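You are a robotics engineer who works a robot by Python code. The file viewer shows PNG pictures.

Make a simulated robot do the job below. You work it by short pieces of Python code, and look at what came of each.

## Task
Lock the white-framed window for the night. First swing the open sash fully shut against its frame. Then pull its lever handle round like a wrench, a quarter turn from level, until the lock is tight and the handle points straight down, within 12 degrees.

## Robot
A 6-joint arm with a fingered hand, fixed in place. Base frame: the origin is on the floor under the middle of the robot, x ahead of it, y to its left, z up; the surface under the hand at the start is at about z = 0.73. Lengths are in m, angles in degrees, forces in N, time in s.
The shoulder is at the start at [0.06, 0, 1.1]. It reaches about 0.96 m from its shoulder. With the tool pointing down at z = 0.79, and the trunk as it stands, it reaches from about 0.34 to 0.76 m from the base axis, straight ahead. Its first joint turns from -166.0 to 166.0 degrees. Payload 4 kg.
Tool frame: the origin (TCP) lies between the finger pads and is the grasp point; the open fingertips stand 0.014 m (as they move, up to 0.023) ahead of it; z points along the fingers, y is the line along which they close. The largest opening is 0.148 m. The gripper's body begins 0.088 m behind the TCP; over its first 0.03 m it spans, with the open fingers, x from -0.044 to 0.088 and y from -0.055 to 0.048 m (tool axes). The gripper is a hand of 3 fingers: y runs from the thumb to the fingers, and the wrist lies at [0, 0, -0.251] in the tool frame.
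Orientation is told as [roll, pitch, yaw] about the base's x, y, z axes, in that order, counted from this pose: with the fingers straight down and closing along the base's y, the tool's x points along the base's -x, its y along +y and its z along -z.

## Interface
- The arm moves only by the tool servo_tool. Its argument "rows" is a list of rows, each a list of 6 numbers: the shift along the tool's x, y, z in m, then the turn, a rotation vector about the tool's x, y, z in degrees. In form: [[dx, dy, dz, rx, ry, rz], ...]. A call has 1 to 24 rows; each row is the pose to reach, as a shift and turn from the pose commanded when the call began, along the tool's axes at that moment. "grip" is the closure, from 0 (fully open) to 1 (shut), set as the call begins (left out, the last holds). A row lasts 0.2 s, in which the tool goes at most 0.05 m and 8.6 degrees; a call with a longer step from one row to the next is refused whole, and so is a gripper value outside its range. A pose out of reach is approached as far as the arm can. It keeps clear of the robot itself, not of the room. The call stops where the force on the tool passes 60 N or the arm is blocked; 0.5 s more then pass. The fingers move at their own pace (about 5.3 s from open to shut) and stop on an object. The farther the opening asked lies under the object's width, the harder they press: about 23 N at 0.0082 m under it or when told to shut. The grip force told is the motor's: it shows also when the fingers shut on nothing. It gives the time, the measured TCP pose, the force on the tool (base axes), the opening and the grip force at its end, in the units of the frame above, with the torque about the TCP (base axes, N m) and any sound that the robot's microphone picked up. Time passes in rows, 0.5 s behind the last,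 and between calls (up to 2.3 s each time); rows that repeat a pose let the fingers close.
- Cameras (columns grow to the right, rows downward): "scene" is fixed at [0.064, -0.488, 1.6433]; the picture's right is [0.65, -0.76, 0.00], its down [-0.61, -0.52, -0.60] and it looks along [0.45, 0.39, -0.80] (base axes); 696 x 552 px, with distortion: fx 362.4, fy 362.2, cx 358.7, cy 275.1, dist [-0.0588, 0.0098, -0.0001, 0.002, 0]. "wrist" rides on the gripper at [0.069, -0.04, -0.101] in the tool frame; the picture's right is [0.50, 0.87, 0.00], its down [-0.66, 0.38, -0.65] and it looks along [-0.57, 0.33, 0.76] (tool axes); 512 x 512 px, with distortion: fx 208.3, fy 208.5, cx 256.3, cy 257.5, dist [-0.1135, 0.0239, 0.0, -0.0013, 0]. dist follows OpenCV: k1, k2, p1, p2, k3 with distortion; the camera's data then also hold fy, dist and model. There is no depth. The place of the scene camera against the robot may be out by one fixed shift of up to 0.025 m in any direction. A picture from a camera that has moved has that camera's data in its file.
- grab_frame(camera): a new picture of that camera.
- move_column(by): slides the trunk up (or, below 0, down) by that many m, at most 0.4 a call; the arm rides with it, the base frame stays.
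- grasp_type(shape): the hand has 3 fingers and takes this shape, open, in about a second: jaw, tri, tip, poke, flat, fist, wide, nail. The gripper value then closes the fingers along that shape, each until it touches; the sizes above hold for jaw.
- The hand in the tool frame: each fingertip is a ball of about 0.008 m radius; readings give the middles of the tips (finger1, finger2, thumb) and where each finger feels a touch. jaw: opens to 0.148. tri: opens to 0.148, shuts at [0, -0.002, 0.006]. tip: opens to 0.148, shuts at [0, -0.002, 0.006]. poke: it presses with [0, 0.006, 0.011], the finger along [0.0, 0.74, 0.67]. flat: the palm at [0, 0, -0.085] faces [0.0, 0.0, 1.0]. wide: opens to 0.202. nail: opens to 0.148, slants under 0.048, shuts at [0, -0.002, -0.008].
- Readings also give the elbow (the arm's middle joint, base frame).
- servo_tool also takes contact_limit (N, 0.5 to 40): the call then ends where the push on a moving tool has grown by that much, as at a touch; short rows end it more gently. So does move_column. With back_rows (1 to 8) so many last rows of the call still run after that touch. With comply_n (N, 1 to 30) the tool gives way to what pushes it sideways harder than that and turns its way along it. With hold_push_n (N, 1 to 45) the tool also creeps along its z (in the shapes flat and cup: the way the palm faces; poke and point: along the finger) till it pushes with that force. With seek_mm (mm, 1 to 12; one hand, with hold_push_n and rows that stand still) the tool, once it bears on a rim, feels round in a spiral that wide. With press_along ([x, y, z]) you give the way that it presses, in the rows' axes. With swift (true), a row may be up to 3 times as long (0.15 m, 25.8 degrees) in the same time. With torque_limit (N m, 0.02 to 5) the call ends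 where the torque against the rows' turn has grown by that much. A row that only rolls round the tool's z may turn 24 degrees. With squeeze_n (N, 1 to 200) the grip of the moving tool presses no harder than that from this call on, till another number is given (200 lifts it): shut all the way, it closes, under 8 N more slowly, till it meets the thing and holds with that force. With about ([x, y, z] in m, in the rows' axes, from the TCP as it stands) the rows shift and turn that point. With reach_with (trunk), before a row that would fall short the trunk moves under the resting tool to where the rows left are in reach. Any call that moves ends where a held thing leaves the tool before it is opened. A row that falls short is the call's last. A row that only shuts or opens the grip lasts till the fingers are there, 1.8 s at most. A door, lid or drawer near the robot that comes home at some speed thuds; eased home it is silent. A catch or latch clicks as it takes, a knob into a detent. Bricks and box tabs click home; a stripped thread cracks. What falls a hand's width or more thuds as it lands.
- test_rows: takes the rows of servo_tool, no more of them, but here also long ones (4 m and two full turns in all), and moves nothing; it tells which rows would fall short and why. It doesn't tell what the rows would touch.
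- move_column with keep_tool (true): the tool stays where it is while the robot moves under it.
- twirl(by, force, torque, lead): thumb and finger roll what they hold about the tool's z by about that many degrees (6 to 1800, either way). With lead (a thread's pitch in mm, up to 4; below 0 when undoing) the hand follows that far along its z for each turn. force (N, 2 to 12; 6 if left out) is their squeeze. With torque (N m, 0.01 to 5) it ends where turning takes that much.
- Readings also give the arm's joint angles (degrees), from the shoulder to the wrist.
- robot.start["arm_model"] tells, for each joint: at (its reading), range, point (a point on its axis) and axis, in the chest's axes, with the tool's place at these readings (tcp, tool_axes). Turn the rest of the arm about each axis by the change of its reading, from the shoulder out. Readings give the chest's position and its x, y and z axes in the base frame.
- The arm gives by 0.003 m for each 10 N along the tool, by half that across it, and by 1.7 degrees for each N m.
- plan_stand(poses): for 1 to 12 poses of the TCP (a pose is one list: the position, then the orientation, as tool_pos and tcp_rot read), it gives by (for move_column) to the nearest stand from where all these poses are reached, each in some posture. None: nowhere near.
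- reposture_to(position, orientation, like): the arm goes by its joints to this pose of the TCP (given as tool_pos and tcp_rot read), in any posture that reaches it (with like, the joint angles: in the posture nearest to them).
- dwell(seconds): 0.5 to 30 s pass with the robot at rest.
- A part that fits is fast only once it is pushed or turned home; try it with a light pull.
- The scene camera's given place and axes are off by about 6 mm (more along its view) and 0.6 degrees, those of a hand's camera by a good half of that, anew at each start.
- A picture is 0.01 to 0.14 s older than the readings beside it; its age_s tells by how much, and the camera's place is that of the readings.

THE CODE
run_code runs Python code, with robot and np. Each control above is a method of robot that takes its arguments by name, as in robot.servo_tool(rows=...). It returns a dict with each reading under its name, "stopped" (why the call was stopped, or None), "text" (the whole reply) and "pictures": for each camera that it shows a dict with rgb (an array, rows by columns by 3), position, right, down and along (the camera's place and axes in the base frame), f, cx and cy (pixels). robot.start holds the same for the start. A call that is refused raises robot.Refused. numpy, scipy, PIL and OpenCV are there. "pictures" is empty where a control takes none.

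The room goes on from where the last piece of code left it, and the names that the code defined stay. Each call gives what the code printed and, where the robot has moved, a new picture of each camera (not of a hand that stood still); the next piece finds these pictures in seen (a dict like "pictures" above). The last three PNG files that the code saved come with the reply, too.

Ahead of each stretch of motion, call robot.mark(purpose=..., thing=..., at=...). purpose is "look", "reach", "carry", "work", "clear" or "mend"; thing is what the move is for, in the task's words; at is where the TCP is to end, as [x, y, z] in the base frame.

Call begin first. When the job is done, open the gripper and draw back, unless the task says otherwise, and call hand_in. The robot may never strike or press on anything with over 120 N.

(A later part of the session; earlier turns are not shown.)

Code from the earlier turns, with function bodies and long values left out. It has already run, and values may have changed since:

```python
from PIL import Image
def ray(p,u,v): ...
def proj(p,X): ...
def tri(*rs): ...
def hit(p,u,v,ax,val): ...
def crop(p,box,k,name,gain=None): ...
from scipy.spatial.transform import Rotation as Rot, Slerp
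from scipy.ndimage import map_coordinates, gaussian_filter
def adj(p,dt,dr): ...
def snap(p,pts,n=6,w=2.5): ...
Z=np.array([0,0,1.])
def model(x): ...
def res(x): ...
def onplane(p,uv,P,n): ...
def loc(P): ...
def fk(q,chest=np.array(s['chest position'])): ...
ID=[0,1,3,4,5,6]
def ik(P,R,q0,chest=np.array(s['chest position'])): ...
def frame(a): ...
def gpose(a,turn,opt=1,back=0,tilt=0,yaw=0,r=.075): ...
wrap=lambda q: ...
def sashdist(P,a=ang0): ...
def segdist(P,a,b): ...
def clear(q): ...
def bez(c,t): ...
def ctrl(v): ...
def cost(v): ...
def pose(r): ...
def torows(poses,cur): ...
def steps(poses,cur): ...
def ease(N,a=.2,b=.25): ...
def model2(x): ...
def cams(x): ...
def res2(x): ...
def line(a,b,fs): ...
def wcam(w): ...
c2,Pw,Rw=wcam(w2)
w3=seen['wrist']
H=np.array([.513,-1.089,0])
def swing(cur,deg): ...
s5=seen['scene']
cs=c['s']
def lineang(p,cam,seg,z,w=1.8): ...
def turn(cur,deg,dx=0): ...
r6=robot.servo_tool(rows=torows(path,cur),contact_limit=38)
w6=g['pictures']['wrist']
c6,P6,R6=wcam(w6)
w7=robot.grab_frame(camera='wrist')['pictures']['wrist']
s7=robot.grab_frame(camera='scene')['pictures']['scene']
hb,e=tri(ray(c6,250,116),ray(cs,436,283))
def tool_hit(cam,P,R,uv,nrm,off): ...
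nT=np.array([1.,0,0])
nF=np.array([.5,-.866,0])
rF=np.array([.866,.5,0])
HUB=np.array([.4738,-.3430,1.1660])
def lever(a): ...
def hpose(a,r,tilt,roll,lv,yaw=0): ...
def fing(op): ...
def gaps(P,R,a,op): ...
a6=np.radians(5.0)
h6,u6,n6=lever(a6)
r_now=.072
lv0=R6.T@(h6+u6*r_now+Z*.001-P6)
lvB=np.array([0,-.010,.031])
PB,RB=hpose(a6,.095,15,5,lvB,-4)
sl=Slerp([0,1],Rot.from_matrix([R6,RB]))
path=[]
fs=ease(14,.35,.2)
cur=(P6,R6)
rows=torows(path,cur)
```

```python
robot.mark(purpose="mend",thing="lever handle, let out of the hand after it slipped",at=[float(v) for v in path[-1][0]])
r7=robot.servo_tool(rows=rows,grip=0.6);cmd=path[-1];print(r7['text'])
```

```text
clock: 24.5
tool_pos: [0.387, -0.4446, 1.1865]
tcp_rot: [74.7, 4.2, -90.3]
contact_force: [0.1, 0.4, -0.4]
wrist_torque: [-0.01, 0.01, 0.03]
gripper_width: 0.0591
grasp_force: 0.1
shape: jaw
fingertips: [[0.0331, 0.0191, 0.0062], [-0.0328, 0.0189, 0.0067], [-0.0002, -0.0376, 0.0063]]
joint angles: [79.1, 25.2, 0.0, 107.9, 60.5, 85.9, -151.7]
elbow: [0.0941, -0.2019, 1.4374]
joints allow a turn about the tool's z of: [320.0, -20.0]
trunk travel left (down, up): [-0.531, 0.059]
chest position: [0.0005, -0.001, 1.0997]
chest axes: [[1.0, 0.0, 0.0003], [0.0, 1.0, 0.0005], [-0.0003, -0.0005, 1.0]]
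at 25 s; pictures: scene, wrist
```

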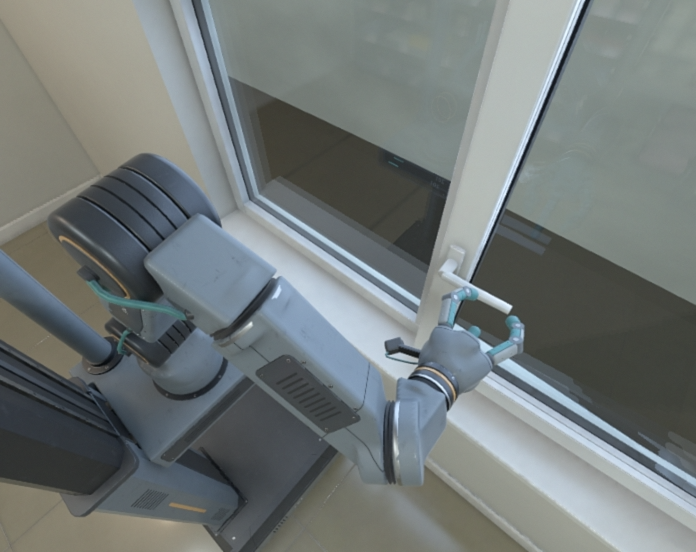

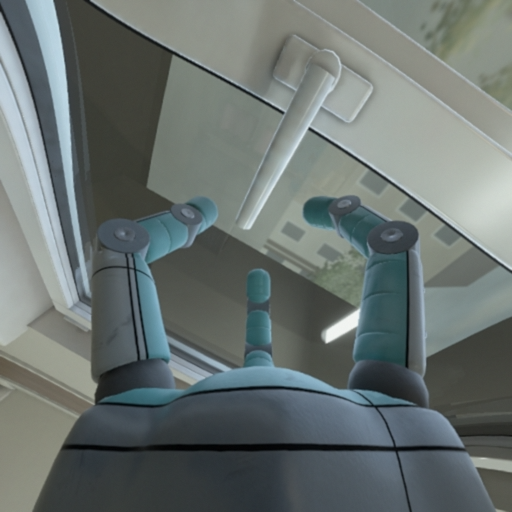

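```python
w8=robot.grab_frame(camera='wrist')['pictures']['wrist'];s8=robot.grab_frame(camera='scene')['pictures']['scene'];c8,P8,R8=wcam(w8)
print(P8,cmd[0],'change',np.abs(gaussian_filter(w8['rgb'].mean(2)-seen['wrist']['rgb'].mean(2),1)).max())
crop(s8,(420,230,540,350),8,'a.png',(40,230));crop(w8,(200,20,400,250),5,'b.png',(40,230))
print(tri(ray(c8,322,68),ray(cs,443,272)),tri(ray(c8,243,225),ray(cs,509.5,309)))
```

```text
[ 0.3898 -0.4442  1.1868] [ 0.3899 -0.445   1.1846] change 4.301979005027897
(array([ 0.4366, -0.3465,  1.1667]), [np.float64(0.0009632387385862358), np.float64(0.0009632387385861336)]) (array([ 0.441 , -0.4674,  1.1687]), [np.float64(0.00014664228822654067), np.float64(0.0001466422882266292)])
at 25 s; pictures: a.png, b.png
```

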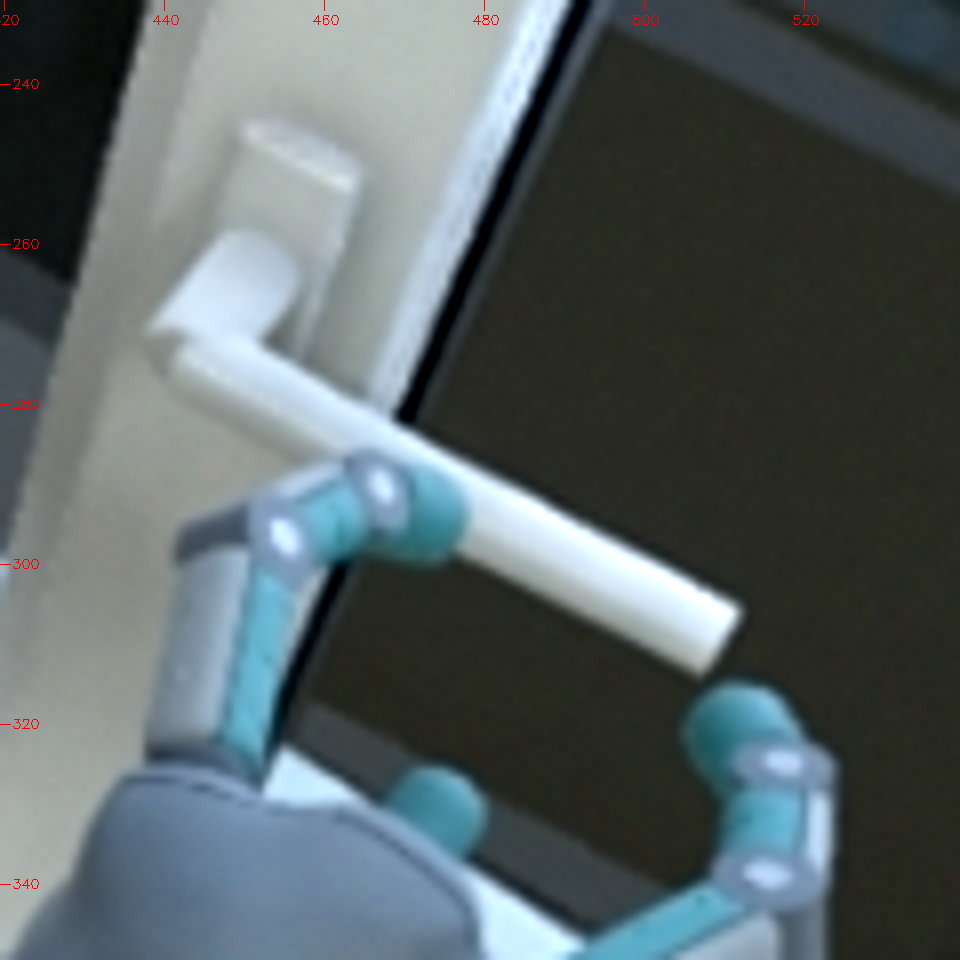

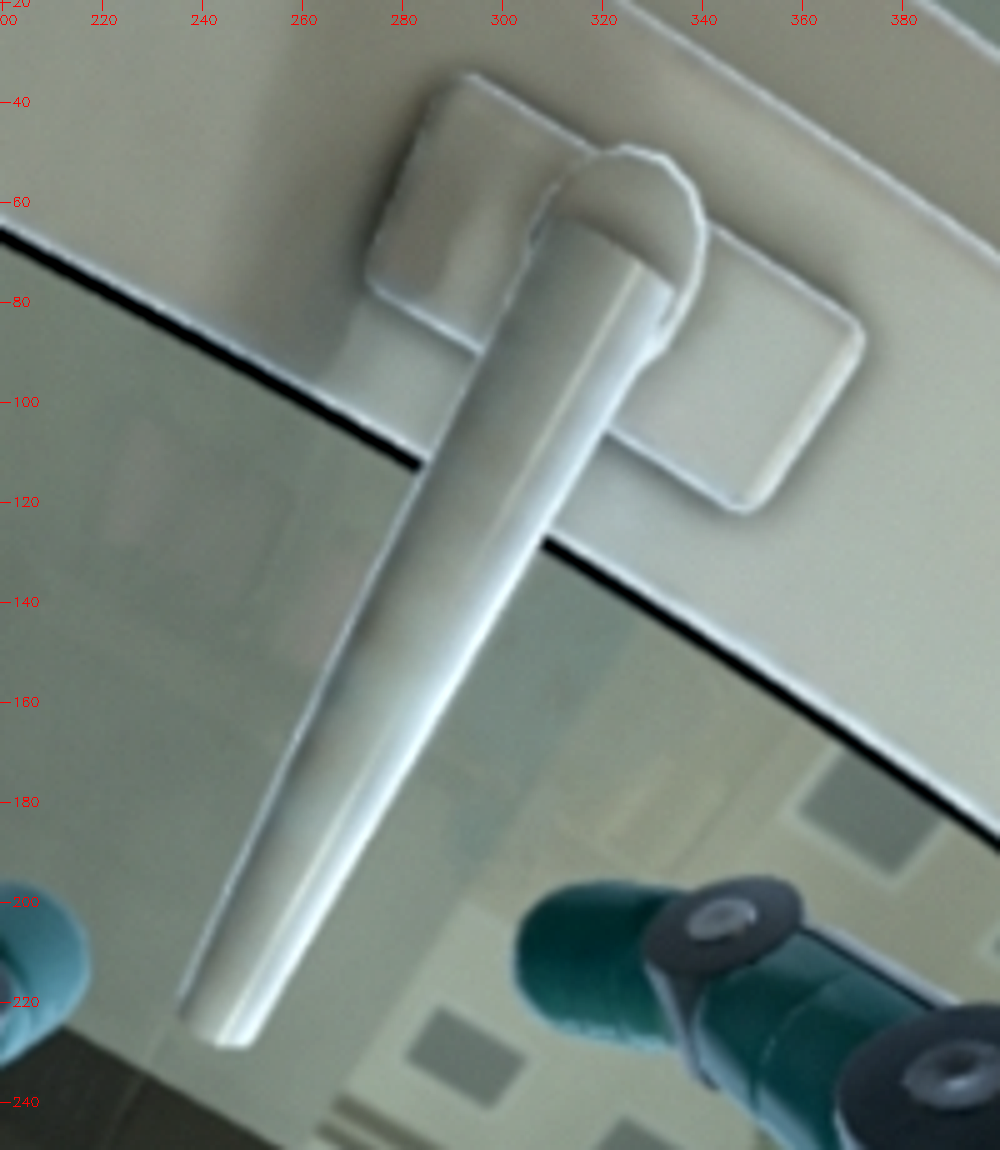

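```python
PC,RC=hpose(0,.100,15,5,[0,-.0385,-.003]);print(PC,ik(PC,RC,r7['joint angles'])[0])
cur=(P8,R8);xs=P8[0]+np.cumsum([.006,.010,.013,.015,.014]+[.003]*12+[.002]*7)
sl=Slerp([0,1],Rot.from_matrix([R8,RC]));path=[]
for x in xs:
    g=min(1,(x-P8[0])/.044);g=g*(2-g);P=P8+(PC-P8)*g;P[0]=x;path.append((P,sl(g).as_matrix()))
rows=torows(path,cur);t=robot.test_rows(rows=rows)['text'];print(t)
if t.startswith('every row'):
    robot.mark(purpose="mend",thing="sash, pushed shut again by its lever handle",at=[float(v) for v in PC])
    r8=robot.servo_tool(rows=rows,grip=0.96,contact_limit=13);print(r8['text'])
```

```text
[ 0.4866 -0.4464  1.2033] [  67.4271   27.4442    0.      100.662    70.8234   74.4217 -141.2818]
every row is in reach
fingertips at the last pose, as now bent (base frame): [[0.507, -0.415, 1.222], [0.506, -0.48, 1.217], [0.492, -0.443, 1.164]]
clock: 31.5
tool_pos: [0.4932, -0.4471, 1.2063]
tcp_rot: [74.6, 4.6, -91.2]
contact_force: [-4.1, -1.7, 5.2]
wrist_torque: [-0.02, 0.27, 0.05]
gripper_width: 0.0063
grasp_force: 0.0
shape: jaw
fingertips: [[0.0094, 0.0051, 0.0056], [-0.0095, 0.0058, 0.0062], [0.0001, -0.0098, 0.0057]]
touch: [-, -, [0.0003, -0.035, -0.016]]
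joint angles: [66.6, 27.5, 0.0, 99.7, 71.0, 73.4, -140.2]
elbow: [0.146, -0.1956, 1.4309]
joints allow a turn about the tool's z of: [310.0, -30.0]
trunk travel left (down, up): [-0.531, 0.059]
chest position: [-0.0004, 0.0002, 1.1001]
chest axes: [[1.0, 0.0, 0.0007], [0.0, 1.0, 0.0004], [-0.0007, -0.0004, 1.0]]
at 32 s; pictures: scene, wrist
```

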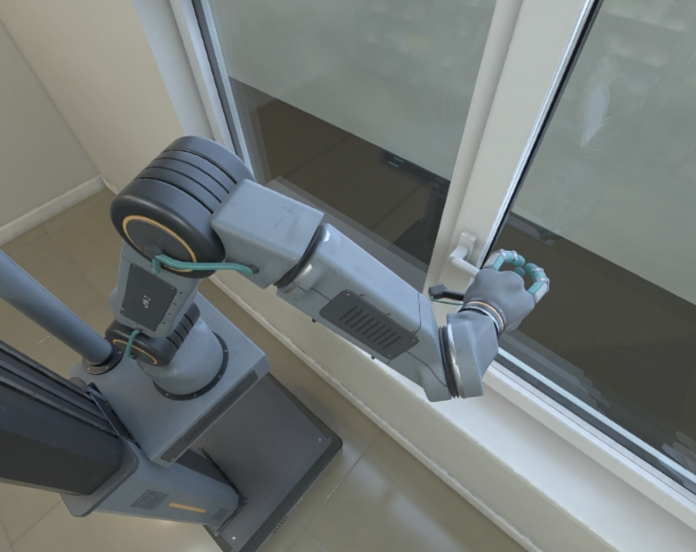

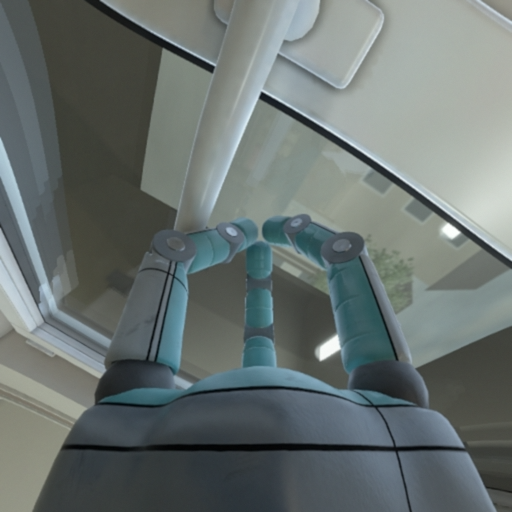

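```python
w9=seen['wrist'];s9=seen['scene'];c9,P9,R9=wcam(w9)
A=[lineang(s9,cs,[(530,381.3),(694,493.5)],.84),lineang(s9,cs,[(530,373),(694,481.5)],.84)];print(P9,A,lineang(s5,cs,[(530,381.3),(694,493.5)],.84))
cur=(P9,R9);path=[turn(cur,94*f) for f in ease(24,.12,.25)];rows=torows(path,cur)
t=robot.test_rows(rows=rows)['text'];print(t)
if t.startswith('every row') and abs(A[0][0])<.15:
    robot.mark(purpose="work",thing="lever handle, a quarter turn down to lock",at=[float(v) for v in path[-1][0]])
    r9=robot.servo_tool(rows=rows,contact_limit=36);cmd=path[-1];print(r9['text'])
```

```text
[ 0.4956 -0.4485  1.205 ] [(np.float64(-0.11), np.float64(0.5447), np.float64(0.0003)), (np.float64(0.05), np.float64(0.5673), np.float64(0.0001))] (np.float64(-0.11), np.float64(0.5447), np.float64(0.0003))
every row is in reach
fingertips at the last pose, as now bent (base frame): [[0.504, -0.376, 1.064], [0.504, -0.374, 1.045], [0.499, -0.36, 1.058]]
clock: 39.9
tool_pos: [0.4919, -0.3812, 1.0588]
tcp_rot: [-99.3, 80.4, 96.8]
contact_force: [-8.7, -28.1, 5.5]
wrist_torque: [0.29, 0.1, 0.87]
gripper_width: 0.0053
grasp_force: 0.0
shape: jaw
fingertips: [[0.0096, 0.0063, 0.006], [-0.0095, 0.0058, 0.0062], [-0.0001, -0.0121, 0.0069]]
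touch: [-, -, [-0.0014, -0.0335, -0.0127]]
joint angles: [66.8, 49.9, 0.0, 106.2, 63.2, 107.1, -91.2]
elbow: [0.1881, -0.2993, 1.3238]
joints allow a turn about the tool's z of: [260.0, -80.0]
trunk travel left (down, up): [-0.531, 0.059]
chest position: [-0.0007, -0.0036, 1.0996]
chest axes: [[1.0, -0.0002, 0.0011], [0.0002, 1.0, 0.0033], [-0.0011, -0.0033, 1.0]]
at 40 s; pictures: scene, wrist
```

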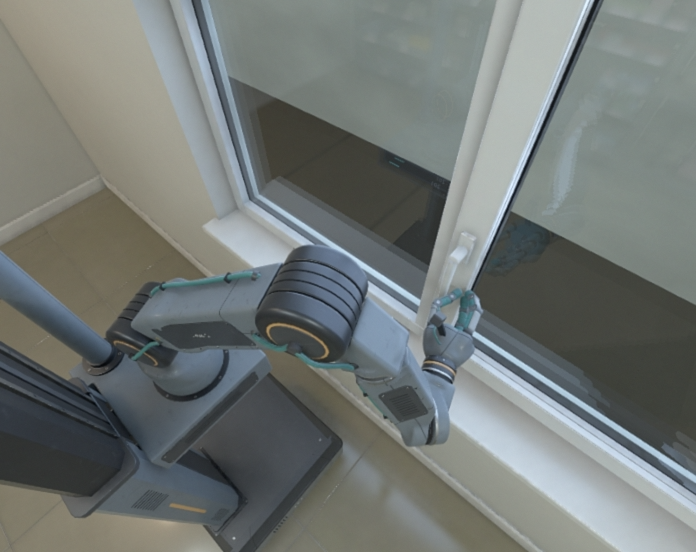

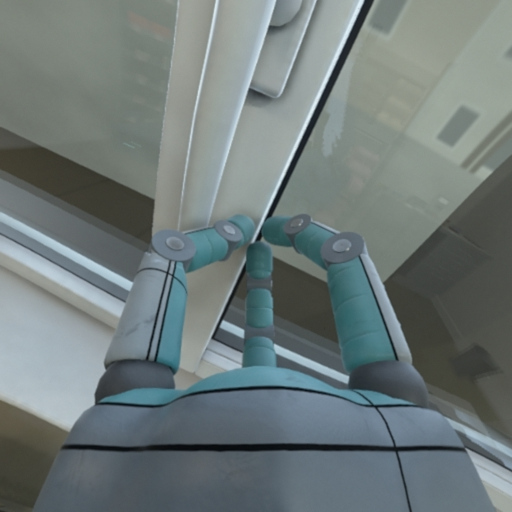

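```python
wa=seen['wrist'];sa=seen['scene'];ca,Pa,Ra=wcam(wa);print(Pa,cmd[0],'contact',Pa+Ra@[-.0014,-.0335,-.0127])
print('sash',lineang(sa,cs,[(530,373),(694,481.5)],.84))
crop(sa,(410,215,510,325),9,'a.png',(60,230));crop(wa,(130,0,380,260),4,'b.png',(80,220))
for d in(80,85,90,95):
    pts=[HUB+r*np.array([0,-np.cos(np.radians(d)),-np.sin(np.radians(d))]) for r in(.03,.06,.1,.122)];print(d,proj(ca,pts).round(1).tolist(),proj(cs,pts[-1]))
```

```text
[ 0.4936 -0.381   1.0578] [ 0.4956 -0.3746  1.0581] contact [ 0.4723 -0.3524  1.0614]
sash (np.float64(0.05), np.float64(0.5673), np.float64(0.0001))
80 [[244.0, 59.5], [232.0, 148.1], [221.8, 231.3], [218.2, 264.4]] [[449.2767 302.3072]]
85 [[237.0, 57.8], [220.3, 144.7], [206.3, 225.9], [201.2, 258.1]] [[444.673  299.8232]]
90 [[230.2, 55.5], [209.0, 140.3], [191.2, 219.4], [184.9, 250.8]] [[440.1803 297.0986]]
95 [[223.6, 52.4], [198.1, 135.0], [176.7, 211.8], [169.0, 242.4]] [[435.8177 294.1504]]
at 40 s; pictures: a.png, b.png
```

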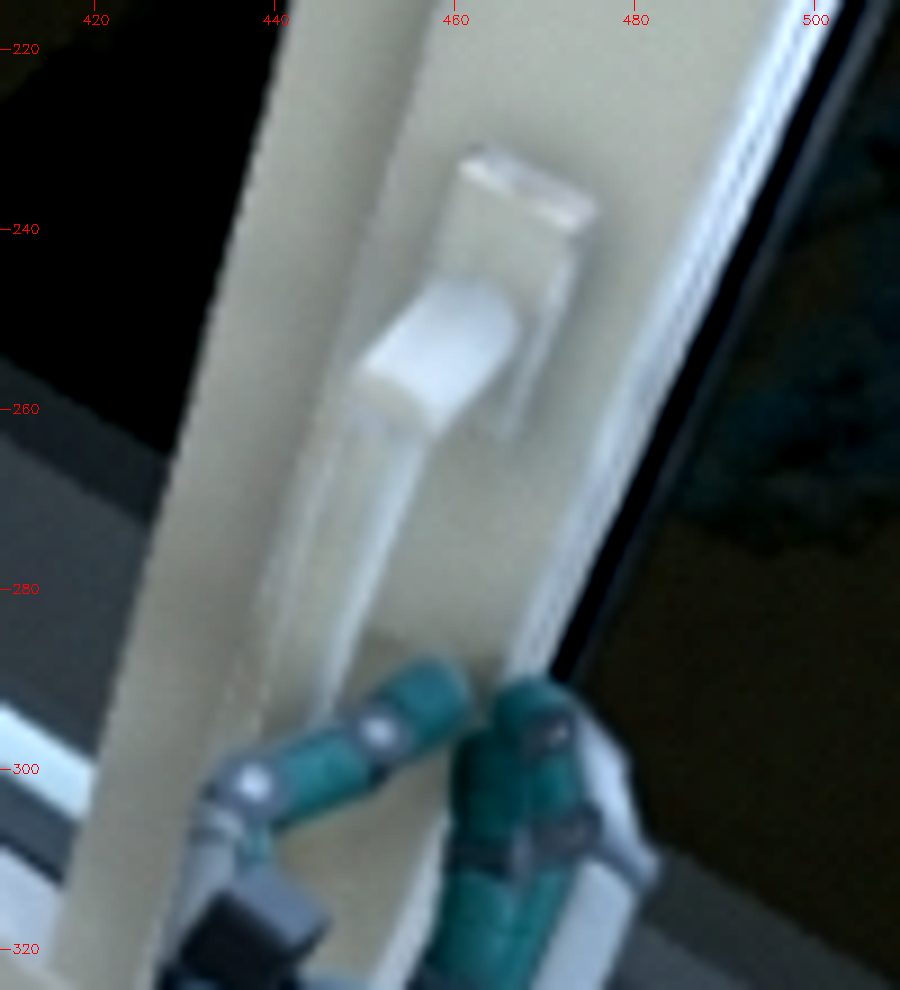

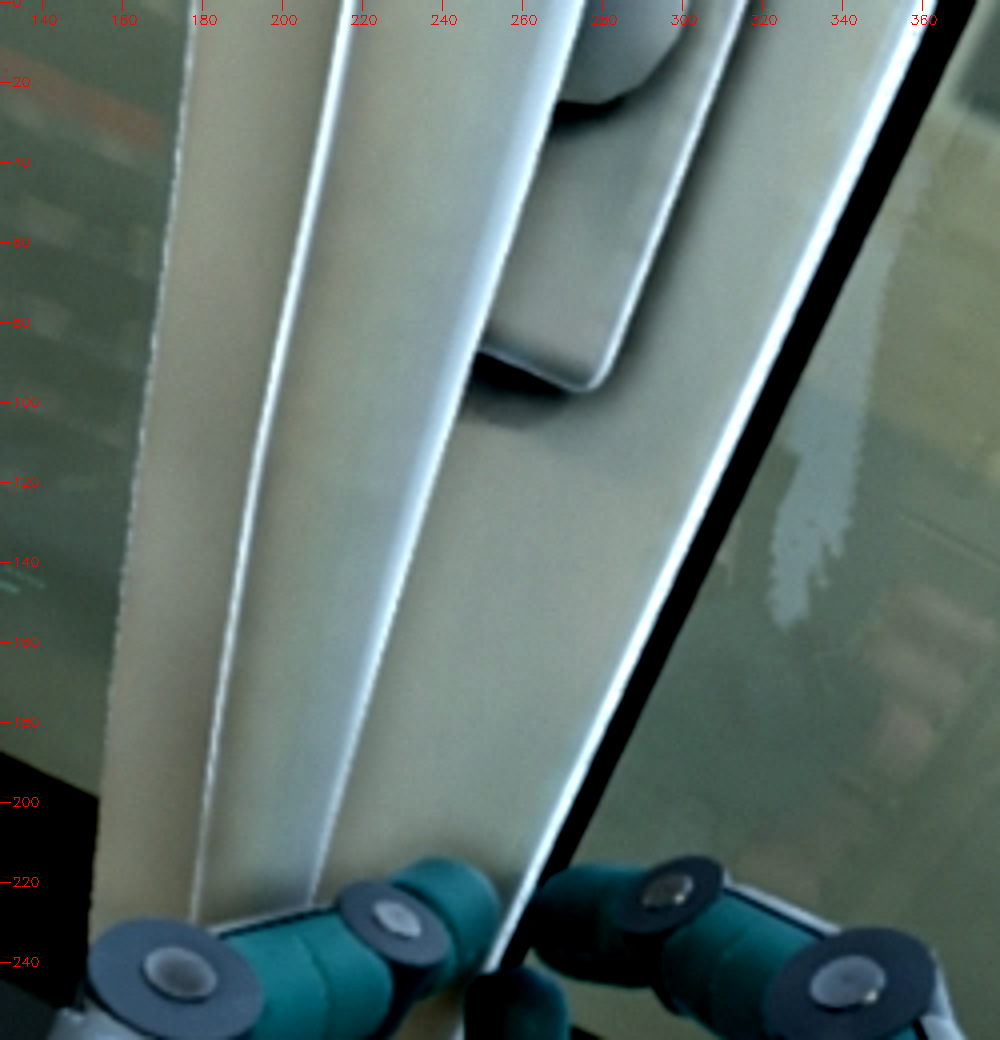

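```python
cur=cmd;path=[]
for f in ease(14,.25,.3):
    path.append((cur[0]+np.array([-.14*f**1.2,-.04*(1-(1-f)**4),0.]),cur[1]))
rows=torows(path,cur);t=robot.test_rows(rows=rows)['text'];print(t,ik(*path[-1],r9['joint angles']))
if t.startswith('every row'):
    robot.mark(purpose="clear",thing="lever handle of the locked window",at=[float(v) for v in path[-1][0]])
    r10=robot.servo_tool(rows=rows,grip=0.0);print(r10['text'])
```

```text
every row is in reach
fingertips at the last pose, as now bent (base frame): [[0.364, -0.417, 1.064], [0.364, -0.414, 1.045], [0.36, -0.398, 1.057]] (array([ 83.5185,  49.7412,   0.    , 106.805 ,  44.0092, 115.6672,
       -96.8146]), np.float64(7.62759755228891e-16))
clock: 43.1
tool_pos: [0.3556, -0.4112, 1.0545]
tcp_rot: [-98.5, 81.0, 96.9]
contact_force: [0.7, -1.3, 0.3]
wrist_torque: [0.01, 0.01, 0.02]
gripper_width: 0.148
grasp_force: 0.0
shape: jaw
fingertips: [[0.0709, 0.0412, 0.0063], [-0.0704, 0.0412, 0.0052], [-0.0004, -0.0819, 0.0057]]
joint angles: [83.5, 49.9, 0.0, 107.6, 43.8, 116.0, -97.6]
elbow: [0.0952, -0.321, 1.3224]
joints allow a turn about the tool's z of: [270.0, -70.0]
trunk travel left (down, up): [-0.531, 0.059]
chest position: [-0.0013, -0.0009, 1.1001]
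chest axes: [[1.0, 0.0, 0.0004], [0.0, 1.0, 0.0008], [-0.0004, -0.0008, 1.0]]
at 43 s; pictures: scene, wrist
```

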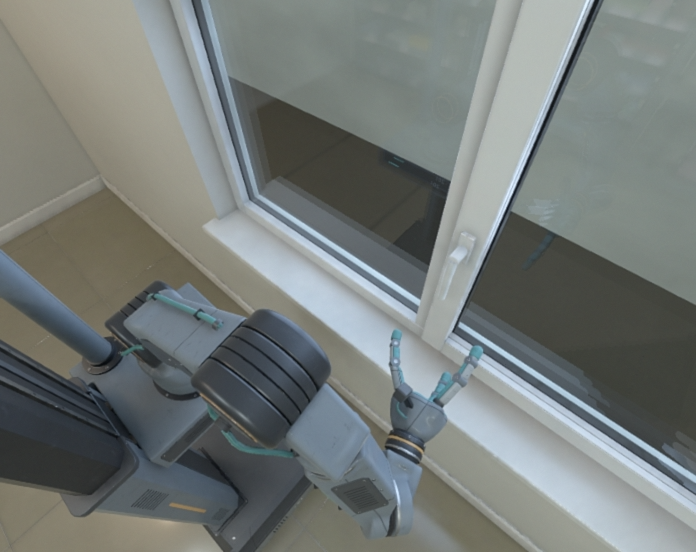

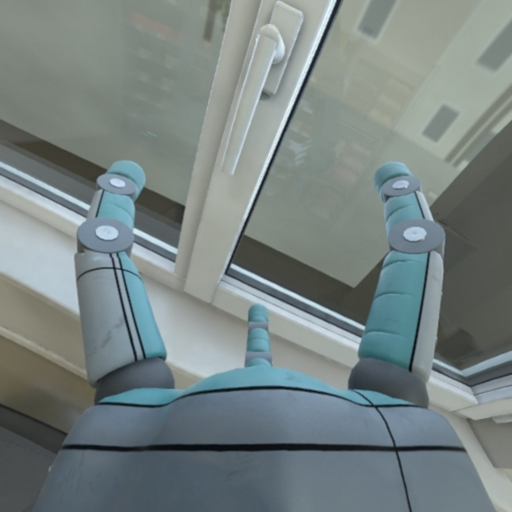

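```python
wb=robot.grab_frame(camera='wrist')['pictures']['wrist'];sb=robot.grab_frame(camera='scene')['pictures']['scene'];cb,Pb,Rb=wcam(wb)
h=hit(cb,267.5,38,0,.4738);t=hit(cb,227,171.5,0,.4745);print(h,t,'deg from plumb',np.degrees(np.arctan2(h[1]-t[1],h[2]-t[2])))
print('sash',lineang(sb,cs,[(530,373),(694,481.5)],.84))
crop(wb,(190,0,330,200),5,'a.png',(80,220));crop(sb,(410,215,510,325),9,'b.png',(60,230))
```

```text
[ 0.4738 -0.3426  1.166 ] [ 0.4745 -0.3442  1.0449] deg from plumb 0.7550255089384318
sash (np.float64(0.09), np.float64(0.567), np.float64(0.0001))
at 43 s; pictures: a.png, b.png
```

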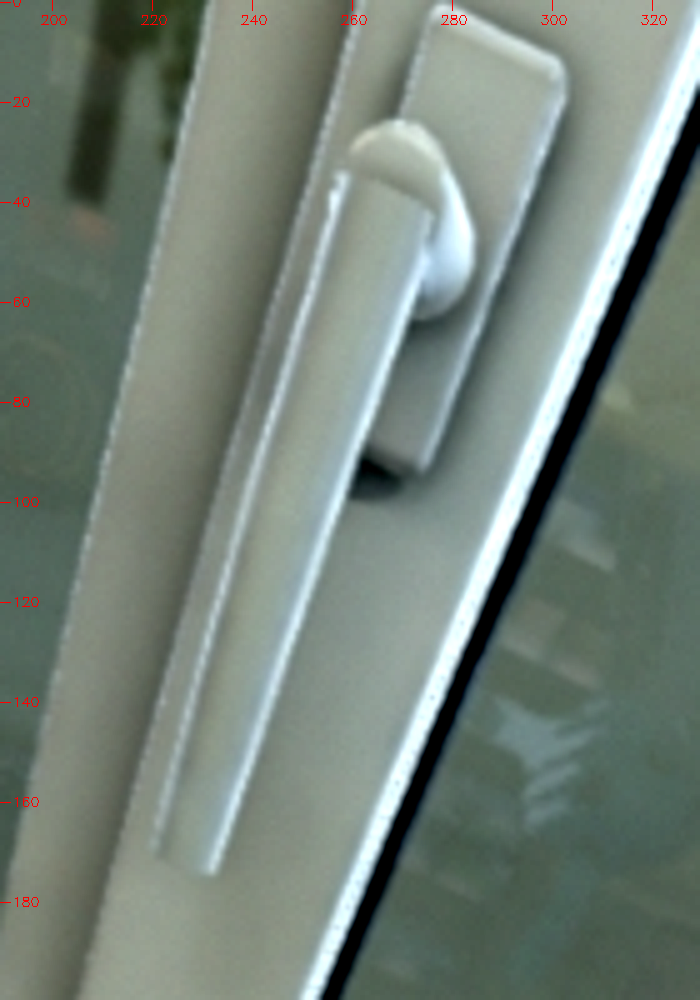

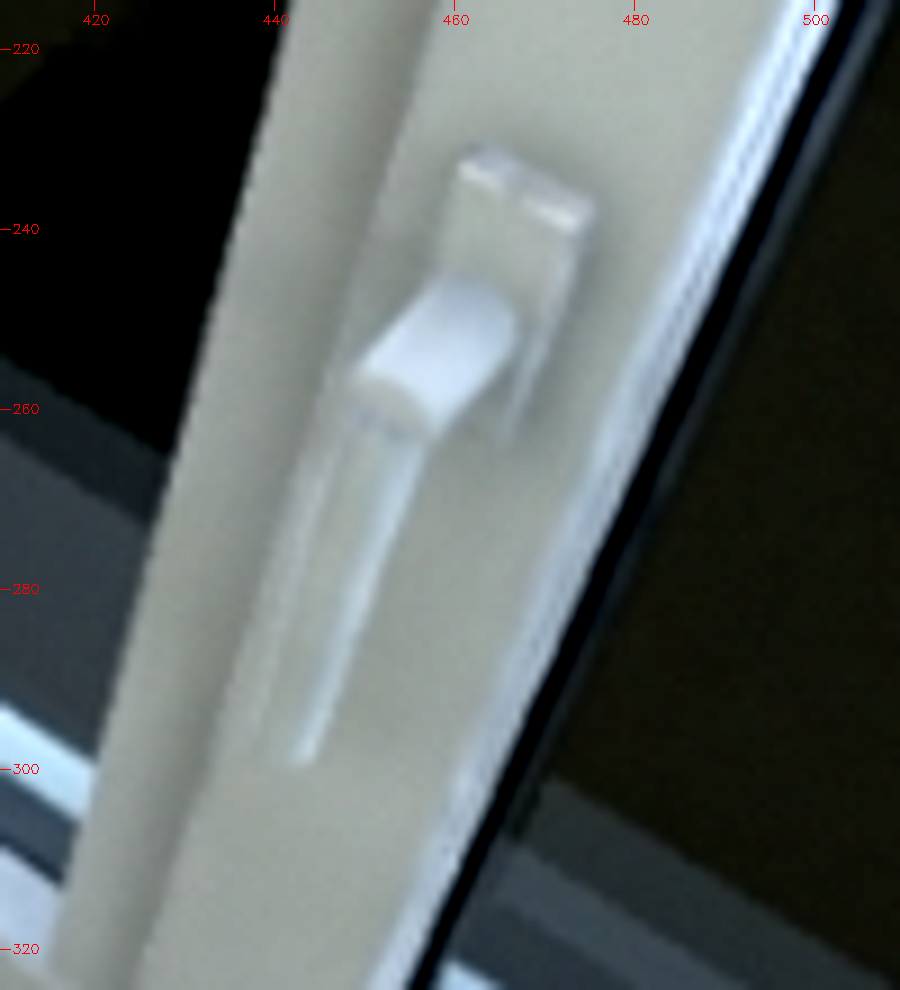

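Request:
hand_in()

```text
Handed in.
```

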